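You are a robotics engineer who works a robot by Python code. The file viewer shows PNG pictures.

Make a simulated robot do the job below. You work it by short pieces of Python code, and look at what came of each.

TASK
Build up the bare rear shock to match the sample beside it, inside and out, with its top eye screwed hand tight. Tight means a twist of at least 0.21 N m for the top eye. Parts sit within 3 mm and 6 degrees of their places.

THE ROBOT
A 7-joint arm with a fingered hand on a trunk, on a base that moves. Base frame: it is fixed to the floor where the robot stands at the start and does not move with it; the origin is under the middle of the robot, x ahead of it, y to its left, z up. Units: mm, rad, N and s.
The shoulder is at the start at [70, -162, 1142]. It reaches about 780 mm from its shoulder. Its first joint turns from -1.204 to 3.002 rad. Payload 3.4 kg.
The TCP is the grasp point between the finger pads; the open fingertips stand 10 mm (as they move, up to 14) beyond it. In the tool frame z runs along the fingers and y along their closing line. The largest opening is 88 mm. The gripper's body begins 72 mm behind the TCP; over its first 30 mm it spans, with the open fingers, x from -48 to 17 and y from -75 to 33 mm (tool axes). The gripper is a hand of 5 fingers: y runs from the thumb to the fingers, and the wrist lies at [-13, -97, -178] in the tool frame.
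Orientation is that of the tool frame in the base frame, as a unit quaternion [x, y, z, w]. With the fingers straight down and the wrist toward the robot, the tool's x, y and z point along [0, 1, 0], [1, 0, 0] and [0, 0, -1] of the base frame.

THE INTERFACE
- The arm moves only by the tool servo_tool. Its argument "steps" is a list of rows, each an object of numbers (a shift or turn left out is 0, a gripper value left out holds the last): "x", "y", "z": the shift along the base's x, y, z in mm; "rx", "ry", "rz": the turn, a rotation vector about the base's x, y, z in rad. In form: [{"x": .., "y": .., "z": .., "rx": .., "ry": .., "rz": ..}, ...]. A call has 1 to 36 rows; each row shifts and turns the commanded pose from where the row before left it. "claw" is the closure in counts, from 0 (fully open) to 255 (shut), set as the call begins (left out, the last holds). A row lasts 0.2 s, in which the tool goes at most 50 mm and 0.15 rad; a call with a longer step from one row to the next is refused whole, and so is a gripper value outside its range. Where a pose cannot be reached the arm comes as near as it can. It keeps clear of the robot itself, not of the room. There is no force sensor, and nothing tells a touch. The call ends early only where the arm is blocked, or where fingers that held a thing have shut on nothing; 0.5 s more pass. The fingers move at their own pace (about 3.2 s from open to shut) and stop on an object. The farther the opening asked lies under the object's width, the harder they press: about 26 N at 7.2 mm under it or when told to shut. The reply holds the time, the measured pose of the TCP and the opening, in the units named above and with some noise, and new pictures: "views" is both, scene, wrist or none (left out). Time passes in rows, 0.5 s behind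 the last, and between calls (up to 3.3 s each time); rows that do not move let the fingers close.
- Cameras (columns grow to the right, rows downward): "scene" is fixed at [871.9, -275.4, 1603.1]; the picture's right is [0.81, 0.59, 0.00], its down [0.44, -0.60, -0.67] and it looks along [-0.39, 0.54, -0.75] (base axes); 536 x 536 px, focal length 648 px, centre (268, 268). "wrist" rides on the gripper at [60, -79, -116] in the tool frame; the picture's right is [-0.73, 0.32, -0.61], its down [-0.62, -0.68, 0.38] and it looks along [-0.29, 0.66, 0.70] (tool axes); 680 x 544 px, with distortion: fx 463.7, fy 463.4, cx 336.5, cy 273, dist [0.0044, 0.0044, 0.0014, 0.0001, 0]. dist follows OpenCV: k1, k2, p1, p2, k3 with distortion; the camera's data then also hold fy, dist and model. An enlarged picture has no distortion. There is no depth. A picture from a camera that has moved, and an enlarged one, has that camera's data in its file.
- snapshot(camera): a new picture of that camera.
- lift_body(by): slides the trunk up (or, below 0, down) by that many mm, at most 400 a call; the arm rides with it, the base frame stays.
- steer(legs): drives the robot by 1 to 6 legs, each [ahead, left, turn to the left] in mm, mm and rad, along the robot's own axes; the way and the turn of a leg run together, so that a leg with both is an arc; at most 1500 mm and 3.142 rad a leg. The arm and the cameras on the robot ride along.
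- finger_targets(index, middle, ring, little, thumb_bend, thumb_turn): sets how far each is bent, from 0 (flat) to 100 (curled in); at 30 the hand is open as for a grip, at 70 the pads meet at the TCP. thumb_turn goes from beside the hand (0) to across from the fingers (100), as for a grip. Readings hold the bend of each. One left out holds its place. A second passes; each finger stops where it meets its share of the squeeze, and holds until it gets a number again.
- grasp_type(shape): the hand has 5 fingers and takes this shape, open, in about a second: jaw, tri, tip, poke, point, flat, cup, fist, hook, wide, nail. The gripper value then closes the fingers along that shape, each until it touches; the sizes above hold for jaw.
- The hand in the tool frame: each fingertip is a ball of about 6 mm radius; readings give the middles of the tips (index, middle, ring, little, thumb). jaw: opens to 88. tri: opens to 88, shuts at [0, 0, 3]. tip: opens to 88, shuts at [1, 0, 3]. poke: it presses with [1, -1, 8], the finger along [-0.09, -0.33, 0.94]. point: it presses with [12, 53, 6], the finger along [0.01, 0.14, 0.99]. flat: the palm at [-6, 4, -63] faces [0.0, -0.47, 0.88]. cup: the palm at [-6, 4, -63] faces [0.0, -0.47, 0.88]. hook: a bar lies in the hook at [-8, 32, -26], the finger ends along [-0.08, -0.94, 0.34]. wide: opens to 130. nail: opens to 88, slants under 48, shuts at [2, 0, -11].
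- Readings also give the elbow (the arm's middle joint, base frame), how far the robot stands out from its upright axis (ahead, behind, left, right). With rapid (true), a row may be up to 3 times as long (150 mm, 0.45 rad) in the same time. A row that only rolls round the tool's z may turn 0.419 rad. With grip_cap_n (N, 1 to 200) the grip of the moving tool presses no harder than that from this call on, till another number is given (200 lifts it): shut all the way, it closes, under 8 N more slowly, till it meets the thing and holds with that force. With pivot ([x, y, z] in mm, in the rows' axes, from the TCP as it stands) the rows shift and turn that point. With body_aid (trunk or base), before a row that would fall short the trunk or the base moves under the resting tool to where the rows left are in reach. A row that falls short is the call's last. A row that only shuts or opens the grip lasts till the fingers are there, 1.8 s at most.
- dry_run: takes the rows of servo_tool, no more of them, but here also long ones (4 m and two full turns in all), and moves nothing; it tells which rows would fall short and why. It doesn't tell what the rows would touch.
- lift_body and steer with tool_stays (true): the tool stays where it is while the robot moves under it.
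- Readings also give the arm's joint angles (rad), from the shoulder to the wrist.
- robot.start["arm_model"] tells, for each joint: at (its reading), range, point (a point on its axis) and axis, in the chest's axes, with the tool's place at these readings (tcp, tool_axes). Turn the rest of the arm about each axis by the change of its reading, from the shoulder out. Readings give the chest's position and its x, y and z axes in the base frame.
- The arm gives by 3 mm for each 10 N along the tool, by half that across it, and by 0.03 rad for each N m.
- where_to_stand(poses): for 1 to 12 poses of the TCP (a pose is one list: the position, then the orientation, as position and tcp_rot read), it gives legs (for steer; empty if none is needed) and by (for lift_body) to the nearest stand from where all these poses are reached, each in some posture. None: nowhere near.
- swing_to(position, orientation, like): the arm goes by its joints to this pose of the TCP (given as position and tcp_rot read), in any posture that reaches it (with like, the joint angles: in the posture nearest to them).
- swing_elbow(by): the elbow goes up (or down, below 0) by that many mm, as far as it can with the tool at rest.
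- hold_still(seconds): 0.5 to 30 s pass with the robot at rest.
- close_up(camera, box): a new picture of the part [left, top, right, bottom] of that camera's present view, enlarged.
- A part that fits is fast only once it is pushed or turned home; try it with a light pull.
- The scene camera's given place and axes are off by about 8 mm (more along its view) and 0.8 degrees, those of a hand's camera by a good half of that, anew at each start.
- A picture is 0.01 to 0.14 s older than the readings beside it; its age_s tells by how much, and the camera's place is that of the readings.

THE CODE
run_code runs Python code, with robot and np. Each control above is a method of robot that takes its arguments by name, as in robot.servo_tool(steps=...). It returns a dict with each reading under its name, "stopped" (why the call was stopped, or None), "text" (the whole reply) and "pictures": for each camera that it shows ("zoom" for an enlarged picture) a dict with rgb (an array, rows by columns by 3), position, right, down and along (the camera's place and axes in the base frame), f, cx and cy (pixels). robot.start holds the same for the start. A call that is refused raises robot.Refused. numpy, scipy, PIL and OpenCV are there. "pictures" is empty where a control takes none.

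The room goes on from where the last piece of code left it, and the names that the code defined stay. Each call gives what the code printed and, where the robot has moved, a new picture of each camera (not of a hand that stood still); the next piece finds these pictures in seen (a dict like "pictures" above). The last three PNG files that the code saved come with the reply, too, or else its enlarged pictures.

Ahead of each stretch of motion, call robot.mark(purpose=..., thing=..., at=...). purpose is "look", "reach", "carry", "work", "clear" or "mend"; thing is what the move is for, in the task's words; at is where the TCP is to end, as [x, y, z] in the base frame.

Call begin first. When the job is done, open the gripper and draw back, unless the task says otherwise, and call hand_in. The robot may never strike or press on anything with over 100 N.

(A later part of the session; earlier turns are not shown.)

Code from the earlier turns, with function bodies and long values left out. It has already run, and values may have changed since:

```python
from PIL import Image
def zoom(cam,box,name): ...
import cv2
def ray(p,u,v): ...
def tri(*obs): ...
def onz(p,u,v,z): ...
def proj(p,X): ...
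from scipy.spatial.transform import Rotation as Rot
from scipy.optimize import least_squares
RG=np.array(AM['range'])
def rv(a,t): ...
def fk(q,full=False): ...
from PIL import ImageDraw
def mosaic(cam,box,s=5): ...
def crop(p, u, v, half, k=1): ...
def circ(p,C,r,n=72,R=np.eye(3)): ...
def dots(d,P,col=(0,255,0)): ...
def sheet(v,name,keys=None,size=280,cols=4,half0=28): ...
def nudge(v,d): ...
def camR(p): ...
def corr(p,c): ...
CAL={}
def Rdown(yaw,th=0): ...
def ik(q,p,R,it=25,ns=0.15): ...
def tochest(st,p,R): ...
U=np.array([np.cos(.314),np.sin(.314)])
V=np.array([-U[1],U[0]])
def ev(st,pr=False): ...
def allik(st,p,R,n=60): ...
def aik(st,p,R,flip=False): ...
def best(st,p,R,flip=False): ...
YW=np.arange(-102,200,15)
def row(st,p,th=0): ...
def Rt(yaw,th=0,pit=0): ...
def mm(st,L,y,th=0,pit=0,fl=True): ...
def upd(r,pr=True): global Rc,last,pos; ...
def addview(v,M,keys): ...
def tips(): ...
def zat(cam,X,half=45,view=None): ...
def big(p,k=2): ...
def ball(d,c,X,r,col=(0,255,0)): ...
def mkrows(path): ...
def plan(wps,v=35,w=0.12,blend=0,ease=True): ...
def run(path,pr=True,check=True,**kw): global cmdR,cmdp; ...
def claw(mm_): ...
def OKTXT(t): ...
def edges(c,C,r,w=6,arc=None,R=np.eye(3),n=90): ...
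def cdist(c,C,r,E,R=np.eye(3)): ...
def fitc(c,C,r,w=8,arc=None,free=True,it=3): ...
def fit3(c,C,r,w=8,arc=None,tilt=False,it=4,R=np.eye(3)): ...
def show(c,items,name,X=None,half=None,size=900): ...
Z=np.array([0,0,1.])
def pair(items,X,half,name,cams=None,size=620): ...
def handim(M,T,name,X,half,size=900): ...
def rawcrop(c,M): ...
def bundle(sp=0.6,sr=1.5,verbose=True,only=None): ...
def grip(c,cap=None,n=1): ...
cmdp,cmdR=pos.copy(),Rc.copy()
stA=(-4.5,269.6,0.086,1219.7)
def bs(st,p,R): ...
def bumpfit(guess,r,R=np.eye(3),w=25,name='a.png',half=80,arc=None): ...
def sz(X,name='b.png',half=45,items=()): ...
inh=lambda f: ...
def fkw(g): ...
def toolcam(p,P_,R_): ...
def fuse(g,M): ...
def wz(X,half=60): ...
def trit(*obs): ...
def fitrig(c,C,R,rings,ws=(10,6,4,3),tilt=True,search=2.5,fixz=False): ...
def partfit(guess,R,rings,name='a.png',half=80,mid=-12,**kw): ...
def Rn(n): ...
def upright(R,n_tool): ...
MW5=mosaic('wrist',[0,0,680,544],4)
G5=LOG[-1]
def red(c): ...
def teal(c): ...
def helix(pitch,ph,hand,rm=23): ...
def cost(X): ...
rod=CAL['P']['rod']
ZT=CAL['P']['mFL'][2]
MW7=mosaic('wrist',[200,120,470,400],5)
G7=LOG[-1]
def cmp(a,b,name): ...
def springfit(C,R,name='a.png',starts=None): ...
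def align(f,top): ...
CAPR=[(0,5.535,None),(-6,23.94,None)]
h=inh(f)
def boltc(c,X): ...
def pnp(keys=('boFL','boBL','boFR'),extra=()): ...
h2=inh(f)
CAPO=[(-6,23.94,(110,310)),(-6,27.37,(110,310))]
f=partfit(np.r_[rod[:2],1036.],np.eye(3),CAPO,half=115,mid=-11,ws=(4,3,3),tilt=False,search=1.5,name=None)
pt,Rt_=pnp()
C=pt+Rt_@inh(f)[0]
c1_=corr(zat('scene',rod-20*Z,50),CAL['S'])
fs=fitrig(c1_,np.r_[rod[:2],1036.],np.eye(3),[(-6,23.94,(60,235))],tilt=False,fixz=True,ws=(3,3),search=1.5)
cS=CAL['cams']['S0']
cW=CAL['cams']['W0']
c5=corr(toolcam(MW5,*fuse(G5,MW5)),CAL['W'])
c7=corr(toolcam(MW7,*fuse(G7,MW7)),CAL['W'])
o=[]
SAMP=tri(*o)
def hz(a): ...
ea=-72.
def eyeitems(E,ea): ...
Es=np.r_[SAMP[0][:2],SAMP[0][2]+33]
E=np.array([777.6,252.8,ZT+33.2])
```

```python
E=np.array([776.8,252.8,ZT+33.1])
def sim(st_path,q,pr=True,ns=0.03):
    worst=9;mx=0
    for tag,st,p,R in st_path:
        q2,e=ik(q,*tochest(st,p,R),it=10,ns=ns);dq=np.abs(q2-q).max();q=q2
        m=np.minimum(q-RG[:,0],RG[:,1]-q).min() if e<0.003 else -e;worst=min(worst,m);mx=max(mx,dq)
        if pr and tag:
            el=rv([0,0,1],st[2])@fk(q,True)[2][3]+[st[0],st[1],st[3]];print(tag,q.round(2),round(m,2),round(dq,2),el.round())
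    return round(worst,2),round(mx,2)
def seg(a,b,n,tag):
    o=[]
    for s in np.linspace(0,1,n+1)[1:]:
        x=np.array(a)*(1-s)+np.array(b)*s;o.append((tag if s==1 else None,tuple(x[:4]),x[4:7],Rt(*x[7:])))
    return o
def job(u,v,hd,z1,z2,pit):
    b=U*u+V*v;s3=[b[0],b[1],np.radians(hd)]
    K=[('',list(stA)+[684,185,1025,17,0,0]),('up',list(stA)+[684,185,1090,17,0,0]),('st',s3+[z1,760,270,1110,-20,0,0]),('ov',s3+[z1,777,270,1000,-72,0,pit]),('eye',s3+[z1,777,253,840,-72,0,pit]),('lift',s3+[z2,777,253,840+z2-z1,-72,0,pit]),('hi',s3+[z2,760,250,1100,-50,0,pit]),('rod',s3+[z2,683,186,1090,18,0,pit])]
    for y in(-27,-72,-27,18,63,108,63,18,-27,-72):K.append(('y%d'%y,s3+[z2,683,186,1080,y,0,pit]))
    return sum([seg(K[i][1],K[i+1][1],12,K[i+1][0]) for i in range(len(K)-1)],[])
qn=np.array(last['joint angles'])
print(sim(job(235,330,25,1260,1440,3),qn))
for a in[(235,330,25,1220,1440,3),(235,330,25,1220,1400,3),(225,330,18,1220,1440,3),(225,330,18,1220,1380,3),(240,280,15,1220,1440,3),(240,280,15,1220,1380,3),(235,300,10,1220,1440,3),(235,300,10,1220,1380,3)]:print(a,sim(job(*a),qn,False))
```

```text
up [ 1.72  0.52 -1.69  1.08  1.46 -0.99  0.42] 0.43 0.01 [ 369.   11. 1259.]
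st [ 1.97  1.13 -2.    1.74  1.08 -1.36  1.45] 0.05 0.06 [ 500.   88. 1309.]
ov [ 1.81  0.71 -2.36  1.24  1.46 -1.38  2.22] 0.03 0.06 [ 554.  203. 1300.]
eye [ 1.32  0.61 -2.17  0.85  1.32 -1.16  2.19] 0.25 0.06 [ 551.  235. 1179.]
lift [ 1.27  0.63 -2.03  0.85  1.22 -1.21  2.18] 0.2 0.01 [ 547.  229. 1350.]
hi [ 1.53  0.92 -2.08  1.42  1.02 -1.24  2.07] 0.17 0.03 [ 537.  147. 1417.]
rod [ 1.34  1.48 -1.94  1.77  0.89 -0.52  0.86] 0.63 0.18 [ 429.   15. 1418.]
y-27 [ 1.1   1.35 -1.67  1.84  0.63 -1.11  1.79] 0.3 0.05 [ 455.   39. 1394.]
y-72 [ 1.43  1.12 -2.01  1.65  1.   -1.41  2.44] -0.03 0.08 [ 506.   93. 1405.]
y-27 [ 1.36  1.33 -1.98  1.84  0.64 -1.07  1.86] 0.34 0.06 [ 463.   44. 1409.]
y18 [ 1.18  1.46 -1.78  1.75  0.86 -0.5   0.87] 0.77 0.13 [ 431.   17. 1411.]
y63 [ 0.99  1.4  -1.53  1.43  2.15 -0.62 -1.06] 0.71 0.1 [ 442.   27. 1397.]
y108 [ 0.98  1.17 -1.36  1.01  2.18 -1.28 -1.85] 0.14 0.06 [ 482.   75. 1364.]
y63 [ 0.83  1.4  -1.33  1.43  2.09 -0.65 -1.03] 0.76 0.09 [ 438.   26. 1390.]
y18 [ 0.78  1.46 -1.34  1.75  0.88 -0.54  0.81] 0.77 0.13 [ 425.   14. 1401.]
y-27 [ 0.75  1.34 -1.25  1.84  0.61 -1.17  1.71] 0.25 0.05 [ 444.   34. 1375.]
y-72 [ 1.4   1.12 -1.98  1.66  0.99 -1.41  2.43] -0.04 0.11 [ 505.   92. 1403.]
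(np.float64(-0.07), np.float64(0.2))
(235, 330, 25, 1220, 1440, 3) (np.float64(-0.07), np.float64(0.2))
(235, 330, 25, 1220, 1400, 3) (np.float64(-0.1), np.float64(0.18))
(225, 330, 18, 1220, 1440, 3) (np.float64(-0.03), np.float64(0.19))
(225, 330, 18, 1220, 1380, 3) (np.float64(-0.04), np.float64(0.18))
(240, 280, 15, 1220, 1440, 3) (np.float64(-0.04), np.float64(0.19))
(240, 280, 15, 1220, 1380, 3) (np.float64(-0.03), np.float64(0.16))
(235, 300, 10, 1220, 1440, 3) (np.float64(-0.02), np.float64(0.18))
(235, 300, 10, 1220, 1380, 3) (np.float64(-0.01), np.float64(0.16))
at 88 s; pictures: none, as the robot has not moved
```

```python
out=[]
for u in(200,220,240,255):
  for v in(260,300,340):
    for hd in(5,12,20):
        b=U*u+V*v;s3=(b[0],b[1],np.radians(hd))
        e=best(s3+(1220,),[777,253,838],Rt(-72),True)[0]
        if e<0.1:continue
        for z in(1380,1440):
            r=[best(s3+(z,),[683,186,1080],Rt(y,0,6),True) for y in(-72,18,108)]
            out.append((round(min(e,r[0][0],r[2][0]),2),u,v,hd,z,round(e,2),round(r[0][0],2),round(r[2][0],2),round(aik(s3+(z,),[683,186,1080],Rt(18,0,6),True)[:,1].max(),2),sim(job(u,v,hd,1220,z,6)[48:],best(s3+(1220,),[777,253,840],Rt(-72,0,6),True)[1][:7],False,0.1)))
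out.sort(reverse=True)
for o in out[:24]:print(np.array(o[:-1]),np.array(o[-1]))
```

```text
[   0.2   255.    340.      5.   1440.      0.21    0.2     0.25    1.03] [0.11 0.17]
[   0.19  240.    340.     12.   1440.      0.21    0.19    0.25    1.16] [0.11 0.17]
[   0.18  220.    340.     20.   1440.      0.22    0.18    0.24    1.3 ] [0.09 0.18]
[   0.17  255.    340.     12.   1440.      0.21    0.17    0.3     1.2 ] [0.1  0.17]
[   0.17  255.    300.     12.   1440.      0.17    0.17    0.4     1.16] [0.09 0.15]
[   0.17  255.    300.      5.   1440.      0.17    0.18    0.35    0.98] [0.13 0.16]
[   0.17  240.    340.     20.   1440.      0.21    0.17    0.29    1.35] [0.06 0.17]
[   0.17  240.    300.     12.   1440.      0.17    0.18    0.36    1.12] [0.11 0.16]
[   0.16  255.    340.     20.   1440.      0.21    0.16    0.34    1.39] [0.04 0.17]
[   0.16  255.    340.      5.   1380.      0.21    0.16    0.22    1.09] [0.09 0.17]
[   0.16  220.    300.     20.   1440.      0.18    0.16    0.34    1.26] [0.08 0.16]
[   0.16  220.    260.     20.   1440.      0.16    0.16    0.43    1.2 ] [0.08 0.14]
[   0.16  200.    260.     20.   1440.      0.16    0.17    0.39    1.15] [0.11 0.14]
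[   0.15  240.    260.     12.   1440.      0.15    0.15    0.43    1.06] [0.11 0.14]
[   0.14  255.    260.     12.   1440.      0.14    0.15    0.47    1.1 ] [0.09 0.14]
[   0.14  240.    260.     20.   1440.      0.14    0.14    0.46    1.25] [0.05 0.14]
[   0.14  200.    300.     20.   1440.      0.14    0.19    0.29    1.21] [0.11 0.16]
[   0.13  255.    260.      5.   1440.      0.13    0.15    0.43    0.93] [0.11 0.15]
[   0.13  255.    260.      5.   1380.      0.13    0.14    0.39    0.98] [0.11 0.15]
[   0.13  240.    300.     20.   1440.      0.17    0.13    0.39    1.31] [0.05 0.15]
[   0.13  240.    300.     12.   1380.      0.17    0.13    0.32    1.18] [0.1  0.16]
[   0.12  255.    300.     20.   1440.      0.17    0.12    0.43    1.35] [0.03 0.15]
[   0.12  255.    300.     12.   1380.      0.17    0.12    0.33    1.22] [0.09 0.16]
[   0.12  255.    300.      5.   1380.      0.17    0.12    0.32    1.04] [0.13 0.16]
at 88 s; pictures: none, as the robot has not moved
```

```python
robot.mark(purpose='reach',thing='top eye',at=[776.8,252.8,838.])
run(plan([(cmdp+[3,3,48],Rt(14)),([735,228,1080],Rt(-18))],v=24,blend=1))
upd(robot.steer(legs=[[143,98,0.107]],tool_stays=True));print(last['text'])
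cmdp,cmdR=pos.copy(),Rc.copy()
RE=Rt(-72.2)
path=plan([([777,262,1010],Rt(-60)),(E+[0,1,110],RE),(E+42*Z,RE)],v=28,blend=1)
print(len(path),robot.dry_run(steps=mkrows(path))['text'])
```

```text
t 90.2 pos [ 733.   225.8 1079.6] rot [0.806, 0.591, -0.001, 0.001] gap 68.8 stopped None 
  q [1.667, -0.068, -1.943, 0.169, 1.553, -1.087, 0.71] chest [-3.9, 271.1, 1219.2] base [-5.0, 274.6, 0.085]
  err [-2.  -2.2 -0.4] [-0.16  0.03  0.5 ]
t 91.0 pos [ 732.5  224.5 1078.8] rot [0.806, 0.592, -0.001, 0.002] gap 68.8 stopped None 
  q [1.639, -0.126, -1.957, 0.024, 1.606, -1.084, 0.62] chest [-0.6, 271.1, 1222.1] base [-9.2, 275.0, 0.09]
clock: 91.0
position: [732.5, 224.5, 1078.8]
tcp_rot: [0.806, 0.592, -0.001, 0.002]
finger_gap: 68.8
shape: tri
bend: [39.0, 39.0, 95.0, 96.0, 38.0, 98.0]
fingertips: [[8.0, 40.5, 3.5], [-6.9, 39.7, 2.8], [-21.5, -6.3, -46.9], [-30.3, -6.6, -51.5], [0.4, -40.7, 3.5]]
joint angles: [1.639, -0.126, -1.957, 0.024, 1.606, -1.084, 0.62]
elbow: [378.4, 210.8, 1232.5]
trunk travel left (down, up): [-708.0, 232.0]
robot x, y, heading: [-9.2, 275.0, 0.09]
stands out: [787.0, 261.0, 261.0, 261.0]
chest position: [-0.6, 271.1, 1222.1]
chest axes: [[0.9963, 0.086, -0.0019], [-0.086, 0.9963, 0.0003], [0.0019, -0.0001, 1.0]]
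cut short: leg 1
13 would fall short: row 1, 2, 3, 4, 5, 6, 7, 8, 9, 10, 12 (row 1: the arm is stretched; short by 3.0 mm and 0.017 rad; no clear posture reaches the last pose from here; it does with the base 200.0 mm ahead and 0.0 to the left; with body_aid the robot looks for a place from which the rows are in reach)
fingertips at the last pose, as now bent (base frame): [[797.0, 218.0, 874.0], [782.0, 214.0, 874.0], [755.0, 253.0, 924.0], [746.0, 251.0, 929.0], [764.0, 293.0, 874.0]]
at 91 s; pictures: scene, wrist
```

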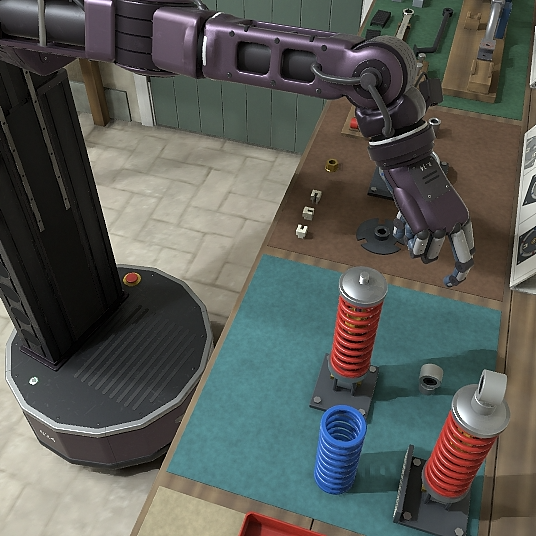

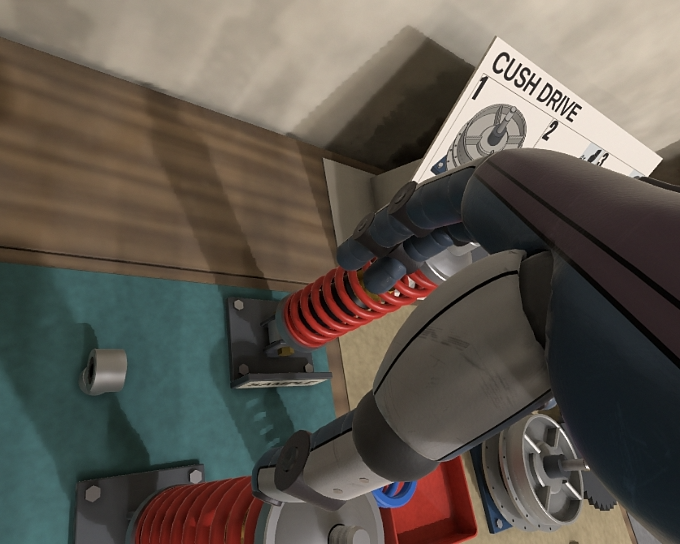

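```python
robot.mark(purpose='mend',thing='top eye',at=[692,226,1080])
path=plan([([692,226,1080],Rt(-21))],v=16)
print(robot.dry_run(steps=mkrows(path))['text'])
run(path,check=False,claw=claw(42))
assert last['joint angles'][3]>0.5
robot.mark(purpose='reach',thing='top eye',at=[776.8,252.8,838.])
upd(robot.steer(legs=[[143,98,0.104]],tool_stays=True));print(last['text'][-420:])
cmdp,cmdR=pos.copy(),Rc.copy()
path=plan([([765,258,1068],Rt(-42)),([777,260,1000],Rt(-62)),(E+[0,1,100],RE),(E+42*Z,RE)],v=28,blend=1)
print(len(path),robot.dry_run(steps=mkrows(path))['text'])
```

```text
would fall short: row 1, 2, 3, 4, 5 (row 1: joint 4 at its end (1 is at the shoulder); short by 4.0 mm and 0.0 rad; another posture of the arm reaches the last pose; with body_aid the robot looks for a place from which the rows are in reach)
fingertips at the last pose, as now bent (base frame): [[732.0, 220.0, 1077.0], [727.0, 206.0, 1077.0], [679.0, 210.0, 1127.0], [675.0, 202.0, 1132.0], [653.0, 242.0, 1077.0]]
t 91.6 pos [ 731.6  227.2 1079.4] rot [0.807, 0.591, -0.001, 0.001] gap 46.9 stopped None 
  q [1.639, -0.131, -1.957, 0.016, 1.606, -1.086, 0.616] chest [-3.0, 270.7, 1223.2] base [-9.2, 274.9, 0.09]
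  err [39.6  1.2 -0.6] [-0.16  0.03  3.43]
Traceback (most recent call last):
  File "code67", line 6, in <module>
    assert last['joint angles'][3]>0.5
           ^^^^^^^^^^^^^^^^^^^^^^^^^^^
AssertionError
at 92 s; pictures: scene, wrist
```

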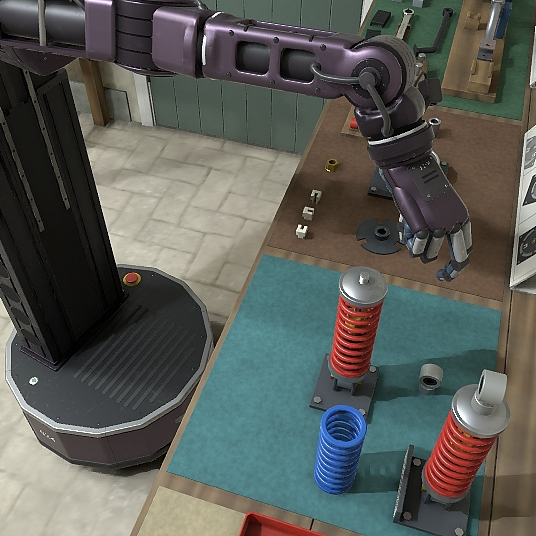

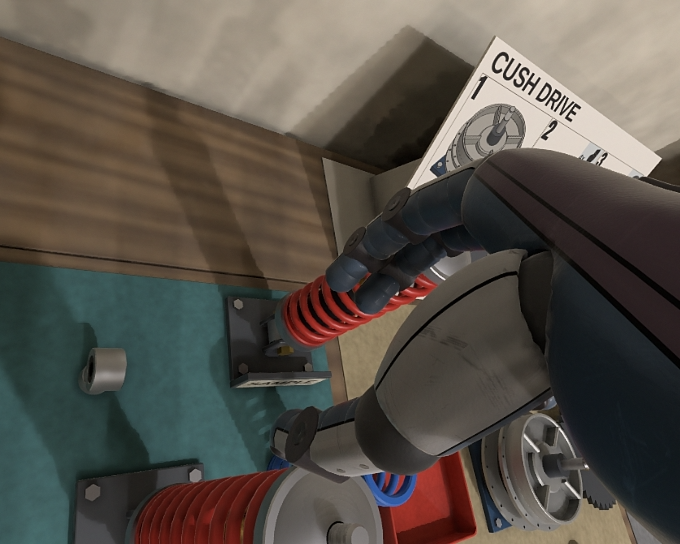

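```python
qn=np.array(last['joint angles']);tp=[692,232,1095];tR=Rt(-24)
Q=aik(stA,tp,tR,True);mg=np.minimum(Q-RG[:,0],RG[:,1]-Q).min(1)
ql=Q[np.argmin(np.where(mg>0.15,np.linalg.norm(Q-qn,axis=1),99))];print(ql)
Pth=np.array([rv([0,0,1],stA[2])@fk(qn+(ql-qn)*s)[0]+[stA[0],stA[1],stA[3]] for s in np.linspace(0,1,6)]);print(Pth.round())
assert Pth[:,2].min()>1072
robot.mark(purpose='mend',thing='top eye',at=tp)
upd(robot.swing_to(position=tp,orientation=list(Rot.from_matrix(tR).as_quat()),like=list(map(float,ql))))
assert last['joint angles'][3]>0.5
robot.mark(purpose='reach',thing='top eye',at=[776.8,252.8,838.])
upd(robot.steer(legs=[[143,98,0.104]],tool_stays=True));print(last['text'][-420:])
cmdp,cmdR=pos.copy(),Rc.copy()
path=plan([([765,258,1072],Rt(-42)),([777,260,1000],Rt(-62)),(E+[0,1,100],RE),(E+42*Z,RE)],v=28,blend=1)
print(len(path),robot.dry_run(steps=mkrows(path))['text'])
```

```text
[ 1.861  0.162 -2.074  0.865  1.468 -1.179  1.266]
[[ 730.  223. 1079.]
 [ 730.  230. 1086.]
 [ 726.  234. 1091.]
 [ 718.  235. 1094.]
 [ 707.  235. 1096.]
 [ 692.  232. 1095.]]
t 93.4 pos [ 692.  231. 1095.] rot [0.839, 0.544, 0.0, 0.0] gap 41.5 stopped None 
  q [1.871, 0.173, -2.087, 0.89, 1.473, -1.173, 1.279] chest [-3.0, 270.5, 1222.9] base [-9.2, 274.9, 0.09]
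t 97.6 pos [ 693.4  233.5 1094.7] rot [0.836, 0.549, 0.002, -0.002] gap 41.5 stopped None 
  q [2.244, 0.871, -2.304, 1.911, 1.237, -1.253, 1.648] chest [125.5, 388.6, 1221.1] base [124.5, 392.7, 0.194]
2.7], [-21.0, -5.7, -46.5], [-30.8, -6.7, -49.9], [0.0, -27.0, 2.2]]
joint angles: [2.244, 0.871, -2.304, 1.911, 1.237, -1.253, 1.648]
elbow: [446.3, 60.7, 1339.2]
trunk travel left (down, up): [-708.0, 232.0]
robot x, y, heading: [124.5, 392.7, 0.194]
stands out: [574.0, 261.0, 261.0, 464.0]
chest position: [125.5, 388.6, 1221.1]
chest axes: [[0.981, 0.1939, -0.0005], [-0.1939, 0.981, 0.0022], [0.0009, -0.002, 1.0]]
13 every row is in reach
fingertips at the last pose, as now bent (base frame): [[792.0, 232.0, 874.0], [779.0, 227.0, 874.0], [755.0, 254.0, 923.0], [745.0, 252.0, 928.0], [769.0, 281.0, 875.0]]
at 98 s; pictures: scene, wrist
```

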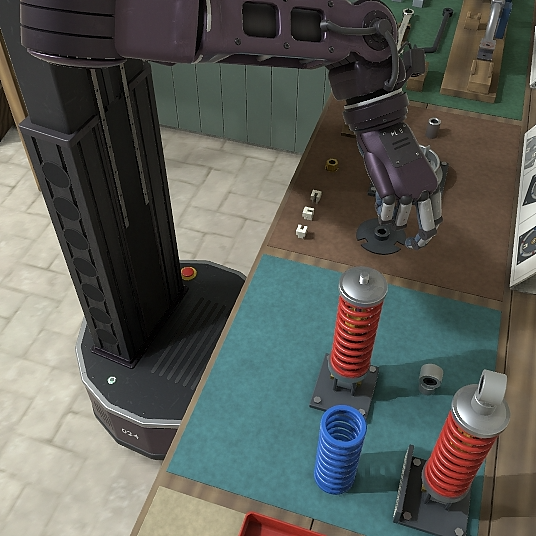

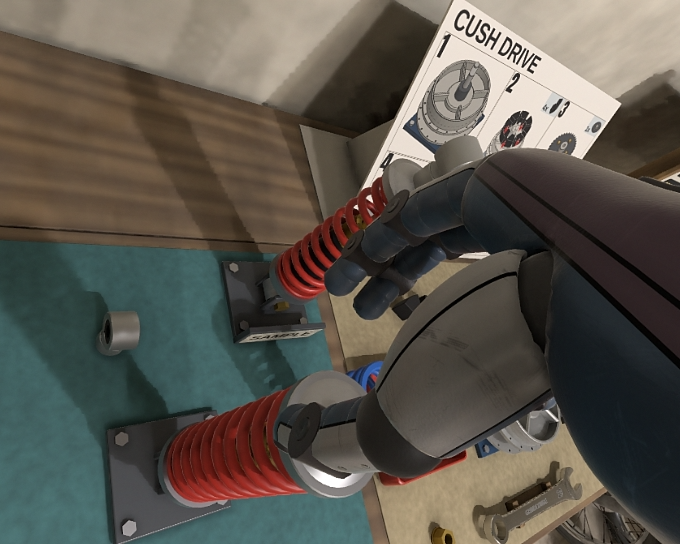

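```python
path=plan([([765,258,1072],Rt(-42)),([777,260,1000],Rt(-62)),(E+[0,1,100],RE),(E+22*Z,RE)],v=28,blend=1)+[(E+dz*Z,RE) for dz in(13,6,2.5)]
run(path);print(last['fingertips'])
EYE=[(9.8,14.4,None),(9.8,9.48,None)]
f=partfit(E,Rn(-hz(-72.2)),EYE,half=85,mid=0,ws=(8,5,3,3));cs=sz(E)
```

```text
t 101.2 pos [777.8 255.5 838.4] rot [0.988, 0.154, -0.001, -0.001] gap 41.6 stopped None 
  q [1.384, 0.243, -2.239, 0.66, 1.396, -1.246, 2.091] chest [126.7, 388.5, 1220.7] base [124.4, 392.6, 0.194]
  err [1.  2.7 0.9] [ 0.1   0.13 -0.08]
[[6.9, 27.2, 2.5], [-7.7, 27.0, 2.7], [-21.0, -5.7, -46.5], [-30.8, -6.7, -49.9], [0.0, -27.0, 2.2]]
face [776.69 251.96 834.25] n [-0.301  0.954 -0.01 ] res 0.053 [108, 180] | tool: face [-2.12  3.04  4.15] n [ 0.004 -1.     0.012] mid [-2.12  3.04  4.15]
at 101 s; pictures: scene, wrist, a.png, b.png
```

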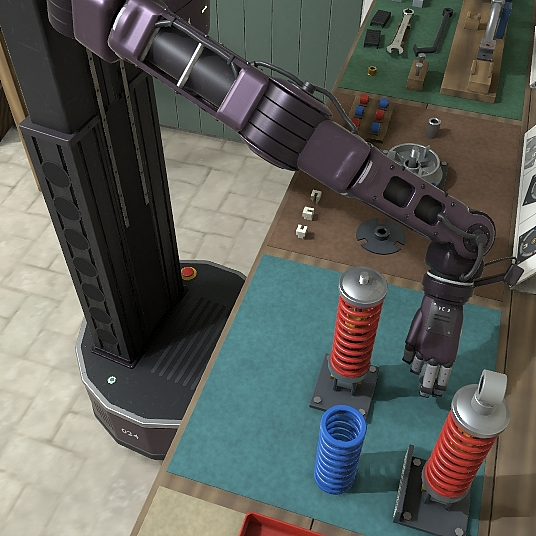

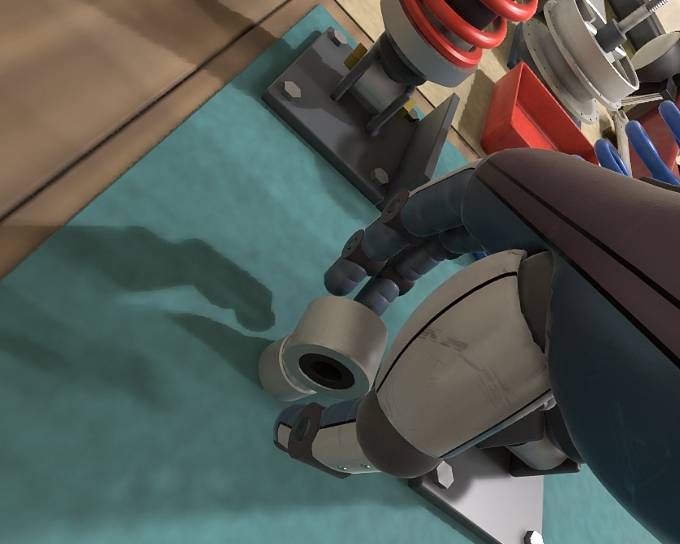

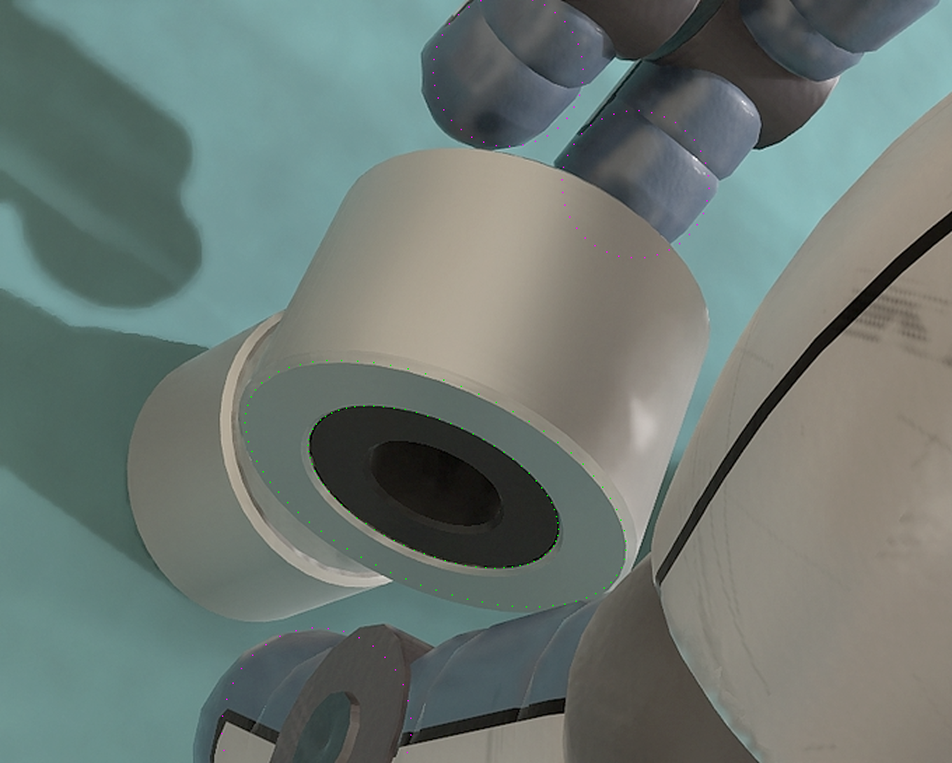

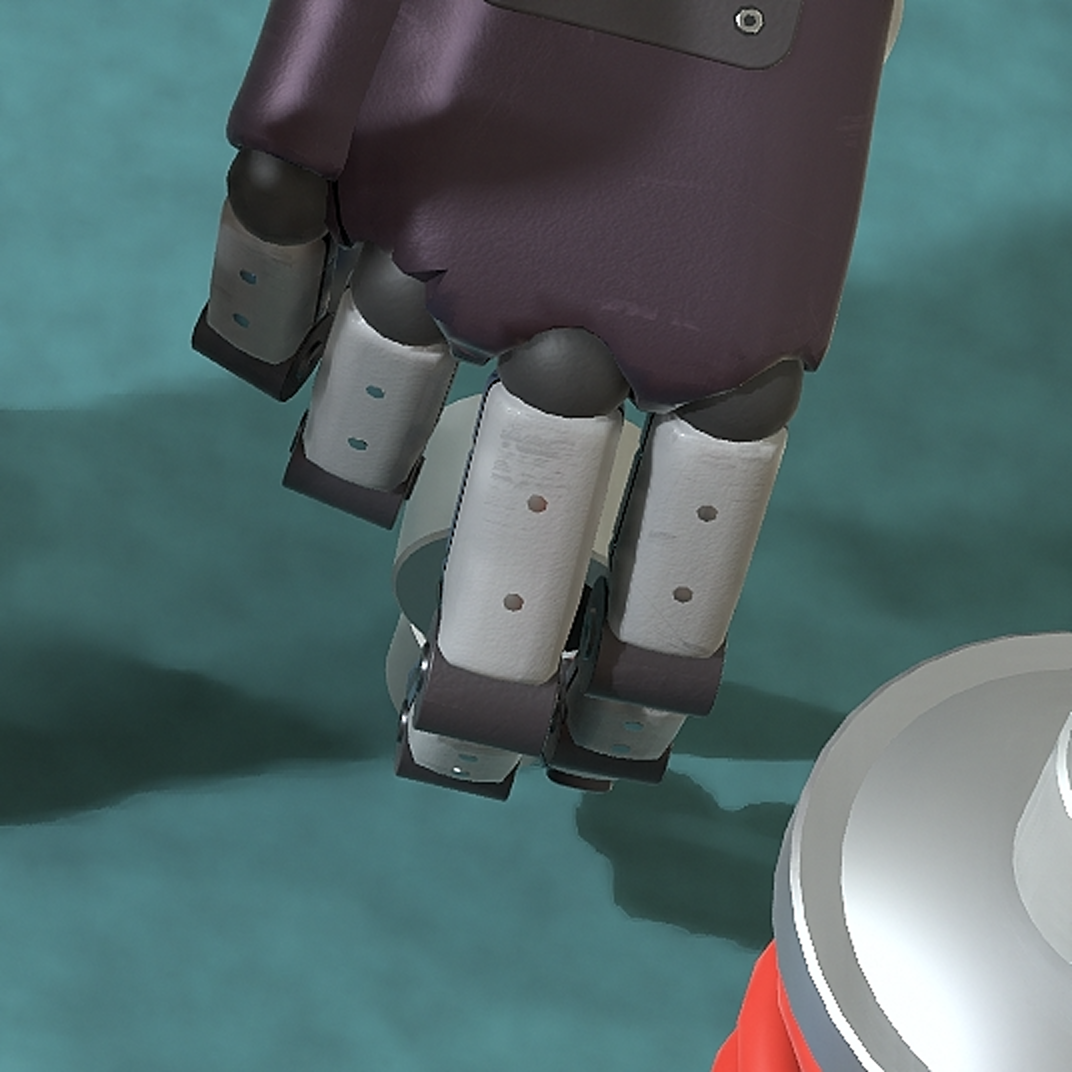

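```python
RY=np.array([[1,0,0],[0,0,1],[0,-1,0.]]).T  # circle frame with normal -y
def fit6(c,C,R,circs,ws=(8,5,3,3),search=2.5,free=(1,1,1),mask=None,rs=()):
    C=np.array(C,float);R=R.copy();img=cv2.GaussianBlur(c['rgb'].astype(np.float32),(0,0),1.5)
    gx=cv2.Sobel(img,-1,1,0)/8;gy=cv2.Sobel(img,-1,0,1)/8
    def pts(C,R):
        PP=[];TT=[]
        for o,Q,r,arc in circs:
            Cc=C+R@o;P=circ(c,Cc,r,72,R@Q);T=np.roll(P,-1,0)-np.roll(P,1,0);T/=np.linalg.norm(T,axis=1)[:,None];ok=np.ones(72,bool)
            if arc is not None:
                a=np.degrees(np.arctan2(*(P-proj(c,Cc)[0]).T[::-1]));ok=((a-arc[0])%360)<((arc[1]-arc[0])%360)
            PP.append(P[ok]);TT.append(T[ok])
        return np.concatenate(PP),np.concatenate(TT)
    if search:
        dv=C-c['position'];dv/=np.linalg.norm(dv);bestc=(-1,)
        for e in(-2.5,0,2.5):
            for w_ in [np.zeros(3)]+list(rs):
                R2_=R@Rot.from_rotvec(w_).as_matrix();C2=C+e*dv;P,T=pts(C2,R2_);k=c['f']/((C2-c['position'])@c['along'])
                g=np.arange(-int(search*k),int(search*k)+1,2);G=np.stack(np.meshgrid(g,g),-1).reshape(-1,2)
                Q=(P[None]+G[:,None]).astype(int);j=np.clip(Q[...,0],0,img.shape[1]-1);i=np.clip(Q[...,1],0,img.shape[0]-1)
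                sc=np.minimum(np.linalg.norm(gx[i,j]*T[None,:,1:2]-gy[i,j]*T[None,:,0:1],axis=-1),5).sum(1);b=sc.argmax()
                if sc[b]>bestc[0]:bestc=(sc[b],C2+(G[b,0]*c['right']+G[b,1]*c['down'])/k,R2_)
        _,C,R=bestc
    for k,w in enumerate(ws):
        Ed=[edges(c,C+R@o,r,w,arc,R@Q,n=180) for o,Q,r,arc in circs]
        fR=lambda x:R@Rot.from_rotvec(x[3:]*np.array(free)/40).as_matrix()
        def res(x):
            out=[1e-2*x[3:]];Rr=fR(x);kk=((x[:3]-c['position'])@c['along'])/c['f']
            for (o,Q,r,_),e in zip(circs,Ed):
                if len(e):
                    d0=cdist(c,x[:3]+Rr@o,r,e,Rr@Q);g=np.hypot(cdist(c,x[:3]+Rr@o,r,e+[.1,0],Rr@Q)-d0,cdist(c,x[:3]+Rr@o,r,e+[0,.1],Rr@Q)-d0)*10
                    out.append(d0/g*kk)
            return np.concatenate(out)
        s=least_squares(res,np.r_[C,0,0,0],loss='cauchy',f_scale=0.1 if k==0 else 0.05);C=s.x[:3];R=fR(s.x)
    return C,R,float(np.median(np.abs(s.fun))),[len(e) for e in Ed]
I3=np.eye(3);A_=np.array
EY=[(A_([0,-9.8,0]),RY,14.4,None),(A_([0,-9.8,0]),RY,9.5,(200,20)),(A_([0,9.2,0]),RY,15.,(215,0)),(A_([0,0,-33.]),I3,11.,(85,235)),(A_([0,0,-19.]),I3,11.,(85,235)),(A_([0,0,-18.2]),I3,10.2,(85,235))]
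def Reye(a): return np.c_[np.cross(hz(a),Z),hz(a),Z]
cE=wz(E,85);Ee,Re=f[0].copy(),Reye(-72.5)
a=fit6(cE,Ee,Re,EY[:2],free=(0,0,1));Ee,Re=a[:2];print(a[0],a[2:],np.degrees(np.arctan2(Re[1,1],Re[0,1])))
for i,(o,Q,r,arc) in enumerate(EY):
    ax=Q[:,2];x=np.array([0,r])
    for w in(7,4,3):
        Ed=edges(cE,Ee+Re@(o+x[0]*ax),x[1],w,arc,Re@Q,180)
        s=least_squares(lambda x:cdist(cE,Ee+Re@(o+x[0]*ax),x[1],Ed,Re@Q),x,loss='cauchy',f_scale=0.08);x=s.x
    print(o+x[0]*ax,x[1],np.median(np.abs(s.fun)),len(Ed))
show(big(cE),[(Ee+Re@o,r,Re@Q) for o,Q,r,_ in EY],'a.png')
```

```text
[776.69  252.605 834.6  ] (0.026566480931550552, [172, 90]) -72.72059974359848
[ 0.    -9.809  0.   ] 14.385905178936477 0.026981443518352854 172
[ 0.    -9.609  0.   ] 9.56185121569401 0.04206993112529389 90
[0.    9.758 0.   ] 14.960804618404481 0.03197087693154277 62
[  0.      0.    -31.868] 11.619855823245446 0.03388811525363522 73
[  0.      0.    -17.126] 11.630342650654786 0.06012714023459509 71
[  0.     0.   -16.49] 11.021971931725618 0.033252109214748415 70
at 101 s; pictures: a.png
```

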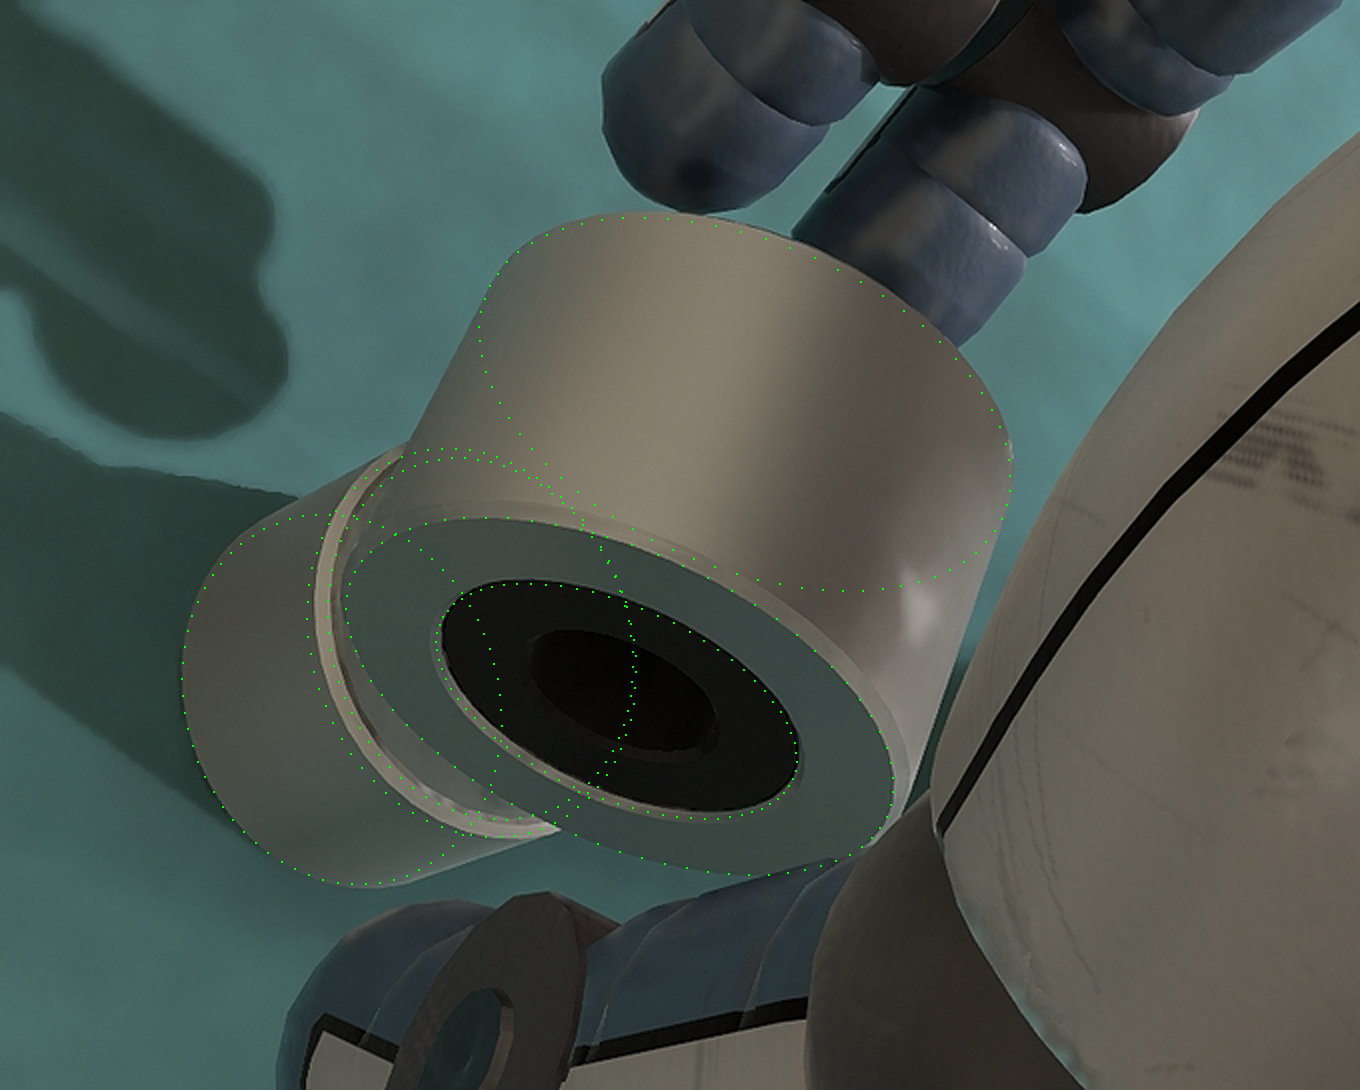

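```python
EY=[(A_([0,-10.,0]),RY,14.4,None),(A_([0,-9.6,0]),RY,9.5,None),(A_([0,9.4,0]),RY,15.,(215,0)),(A_([0,0,-32.4]),I3,11.5,(85,235)),(A_([0,0,-17.6]),I3,11.5,(85,235)),(A_([0,0,-17.]),I3,10.9,(85,235))]
def eyefit(C,R,name='a.png',**kw):
    c=wz(C-8*R[:,2],85);f=fit6(c,C,R,EY,**kw);c=big(c)
    c['rgb']=(255*(c['rgb']/255.)**0.75).astype(np.uint8)
    I=show(c,[(f[0]+f[1]@o,r,f[1]@Q) for o,Q,r,_ in EY],None);d=ImageDraw.Draw(I)
    for X in tips()[[0,1,4]]:ball(d,c,X,6,(255,0,255))
    if name:I.resize((952,763),Image.LANCZOS).save(name)
    y=Rc.T@f[1][:,1]
    print('eye',f[0].round(2),'up',f[1][:,2],'yaw',round(np.degrees(np.arctan2(f[1][1,1],f[1][0,1])),1),'res',round(f[2],3),f[3],'| tool',(Rc.T@(f[0]-pos)).round(2),'up',Rc.T@f[1][:,2],'dyaw',round(np.degrees(np.arctan2(y[0],y[1])),1))
    return f
f=eyefit(Ee,Re,name=None);h=inh(f)
run([(cmdp+cmdR@(h[0]-[0,-0.7,2.5]),cmdR)],claw=claw(28));print(last['fingertips'])
f=eyefit(f[0],f[1],name=None)
grip(claw(8),6,2)
f=eyefit(f[0],f[1]);h=inh(f)
```

```text
eye [776.81 252.56 834.81] up [0.001 0.003 1.   ] yaw -72.6 res 0.026 [172, 180, 60, 73, 72, 68] | tool [-1.83  2.51  3.59] up [ 0.001 -0.005 -1.   ] dyaw -0.4
t 102.0 pos [776.2 251.8 837.3] rot [0.988, 0.154, -0.001, -0.001] gap 30.5 stopped None 
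  q [1.388, 0.257, -2.241, 0.681, 1.391, -1.241, 2.1] chest [126.7, 388.4, 1220.7] base [124.4, 392.6, 0.194]
  err [0.2 2.6 0.9] [ 0.1   0.13 -0.08]
[[7.2, 19.9, 3.3], [-6.7, 21.1, 3.1], [-21.0, -5.7, -46.5], [-31.0, -7.3, -51.8], [0.2, -20.9, 1.6]]
eye [776.42 253.27 835.04] up [0.    0.004 1.   ] yaw -72.8 res 0.025 [123, 131, 61, 73, 57, 59] | tool [ 0.66 -1.33  2.26] up [-0.    -0.006 -1.   ] dyaw -0.5
t 103.7 pos [776.3 251.9 837.3] rot [0.988, 0.154, -0.001, -0.001] gap 15.4 stopped None 
  q [1.388, 0.255, -2.241, 0.681, 1.391, -1.241, 2.1] chest [126.7, 388.4, 1220.7] base [124.4, 392.6, 0.194]
  tips [[7.6, 11.4, 3.7], [-7.0, 13.6, 1.7], [-21.7, -6.0, -50.8], [-30.3, -6.9, -55.8], [0.0, -12.9, 1.8]] [64.0, 64.0, 99.0, 100.0, 63.0, 100.0]
eye [776.17 253.54 835.35] up [ 0.028 -0.032  0.999] yaw -69.2 res 0.025 [103, 93, 61, 72, 69, 67] | tool [ 0.38 -1.59  1.95] up [ 0.015  0.036 -0.999] dyaw 3.1
at 104 s; pictures: scene, wrist, a.png
```

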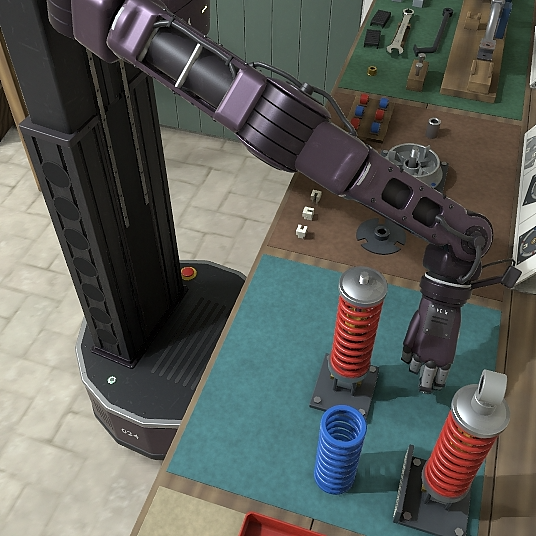

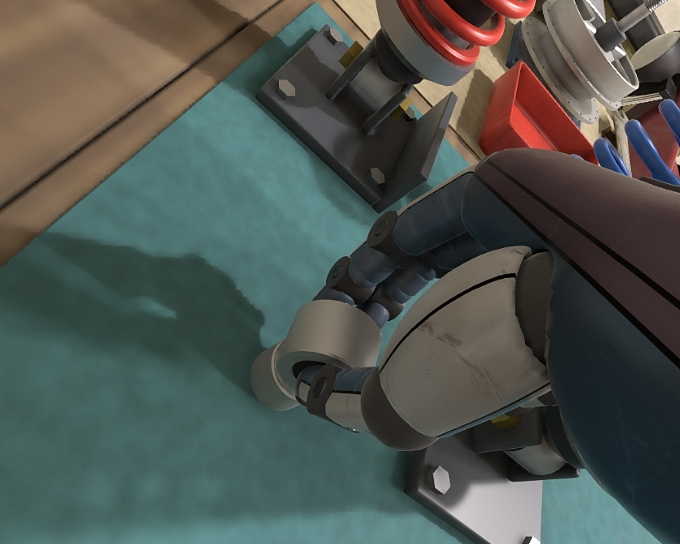

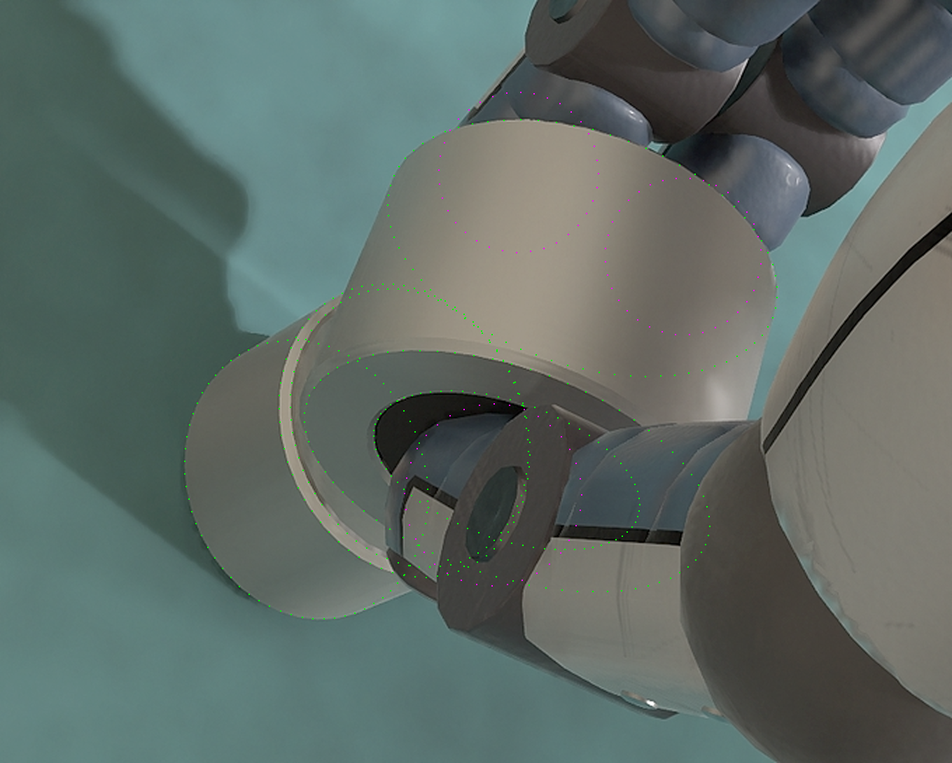

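```python
robot.mark(purpose='carry',thing='top eye',at=[float(rod[0]),float(rod[1]),1078.])
run(plan([(cmdp+8*Z,cmdR)],v=8,ease=False),grip_cap_n=8);print(last['fingertips'])
RS_=[[.04,0,0],[-.04,0,0],[0,.04,0],[0,-.04,0],[0,0,.05],[0,0,-.05]]
f=eyefit(pos+Rc@h[0],Rc@h[1],rs=RS_);h2=inh(f)
assert np.linalg.norm(h2[1][:,2]-h[1][:,2])<0.08 and np.linalg.norm(h2[0]-h[0])<1.5
h=h2
upd(robot.lift_body(by=218));cmdp=cmdp+218*Z
f=eyefit(pos+Rc@h[0],Rc@h[1],rs=RS_);h=inh(f);print(last['fingertips'],last['trunk travel left (down, up)'])
```

```text
t 104.7 pos [777.2 251.1 844.3] rot [0.988, 0.153, -0.001, -0.001] gap 14.0 stopped None 
  q [1.424, 0.258, -2.295, 0.717, 1.436, -1.234, 2.114] chest [126.8, 388.4, 1221.0] base [124.4, 392.6, 0.194]
  err [ 1.2  1.9 -0.1] [ 0.1   0.13 -0.19]
[[8.3, 12.3, 4.2], [-7.9, 13.0, 2.4], [-21.9, -5.0, -55.2], [-31.1, -4.8, -59.7], [0.0, -12.9, 1.8]]
eye [776.79 252.75 841.92] up [ 0.048 -0.062  0.997] yaw -70.2 res 0.025 [108, 93, 62, 72, 71, 69] | tool [ 0.11 -1.69  2.38] up [ 0.025  0.071 -0.997] dyaw 2.2
t 107.7 pos [ 777.7  251.9 1062.5] rot [0.988, 0.153, -0.001, -0.001] gap 14.8 stopped None 
  q [1.417, 0.257, -2.286, 0.709, 1.431, -1.236, 2.11] chest [127.2, 388.0, 1439.7] base [124.4, 392.6, 0.194]
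eye [ 777.23  253.78 1060.45] up [ 0.068 -0.034  0.997] yaw -70.4 res 0.025 [115, 99, 62, 72, 71, 65] | tool [ 0.12 -1.93  2.05] up [ 0.053  0.05  -0.997] dyaw 2.0
[[8.3, 12.3, 4.2], [-7.2, 12.6, 2.0], [-21.0, -2.5, -54.7], [-31.1, -4.8, -59.7], [0.0, -12.9, 1.8]] [-926.0, 14.0]
at 108 s; pictures: scene, wrist, a.png
```

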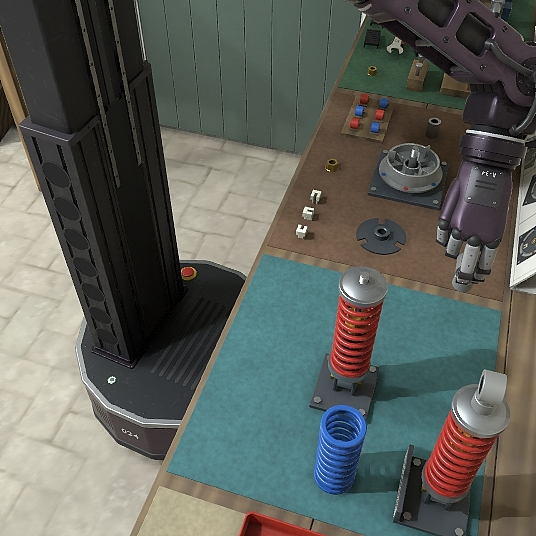

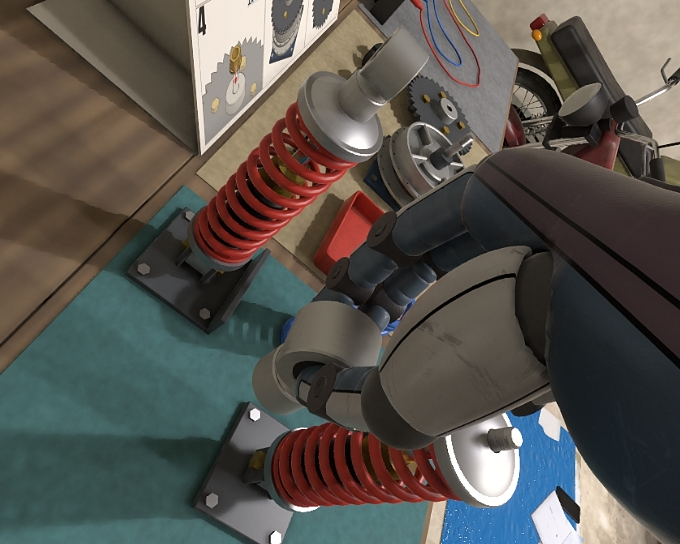

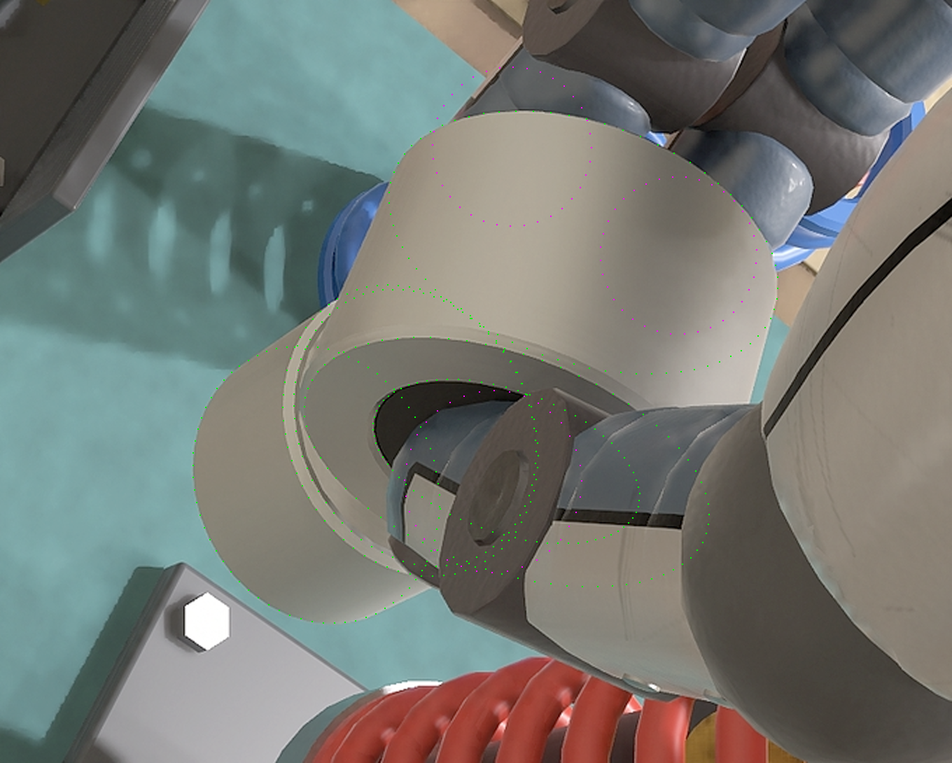

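```python
def toolfor(Ce,yaw,h):
    R=Reye(yaw)@h[1].T;return np.array(Ce)-R@h[0],R
OFF=np.array([1.0,2.4,0.3])
p1,R1_=toolfor(rod+38.5*Z,22,h)
path=plan([([760,241,1088],Rt(-55)),([715,208,1095],Rt(-12)),(p1-OFF,R1_)],v=20,w=0.135,blend=1)
print(len(path));run(path);print(last['fingertips'])
f=eyefit(pos+Rc@h[0],Rc@h[1],rs=RS_);h=inh(f)
pt,Rt_=pnp();C=pt+Rt_@h[0];n=Rt_@h[1][:,2];print('eye',C,'foot',C-33*n,n,'rod',rod)
cs=sz(rod+15*Z,items=[(C-32.4*n,11.5,Rt_@h[1]),(C-17.6*n,11.5,Rt_@h[1]),(rod,4.08)],half=40)
```

```text
14
t 111.5 pos [ 684.9  186.3 1090. ] rot [0.573, 0.818, 0.034, -0.007] gap 14.4 stopped None 
  q [1.569, 1.141, -2.215, 1.695, 0.74, -0.354, 1.072] chest [125.3, 386.0, 1439.0] base [124.4, 392.6, 0.194]
  err [1.3 2.7 1.3] [-0.2   0.09  0.06]
[[8.0, 10.6, 3.0], [-7.1, 13.2, 3.0], [-21.0, -2.5, -54.7], [-31.1, -4.8, -59.7], [-1.2, -12.7, 2.3]]
eye [ 682.96  185.72 1087.64] up [ 0.024 -0.039  0.999] yaw 24.3 res 0.025 [97, 102, 61, 70, 70, 67] | tool [ 0.01 -2.13  2.27] up [ 0.005  0.056 -0.998] dyaw 4.2
pnp 2 fused [ 684.77  186.72 1090.74] -> [ 684.91  187.1  1090.67] [ 0.4 -0.1 -0. ] chi2 0.7 true-cmd [1.35 3.54 2.01]
eye [ 682.971  186.53  1088.3  ] foot [ 682.243  187.869 1055.336] [ 0.022 -0.041  0.999] rod [ 682.765  185.561 1048.312]
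at 111 s; pictures: scene, wrist, a.png, b.png
```

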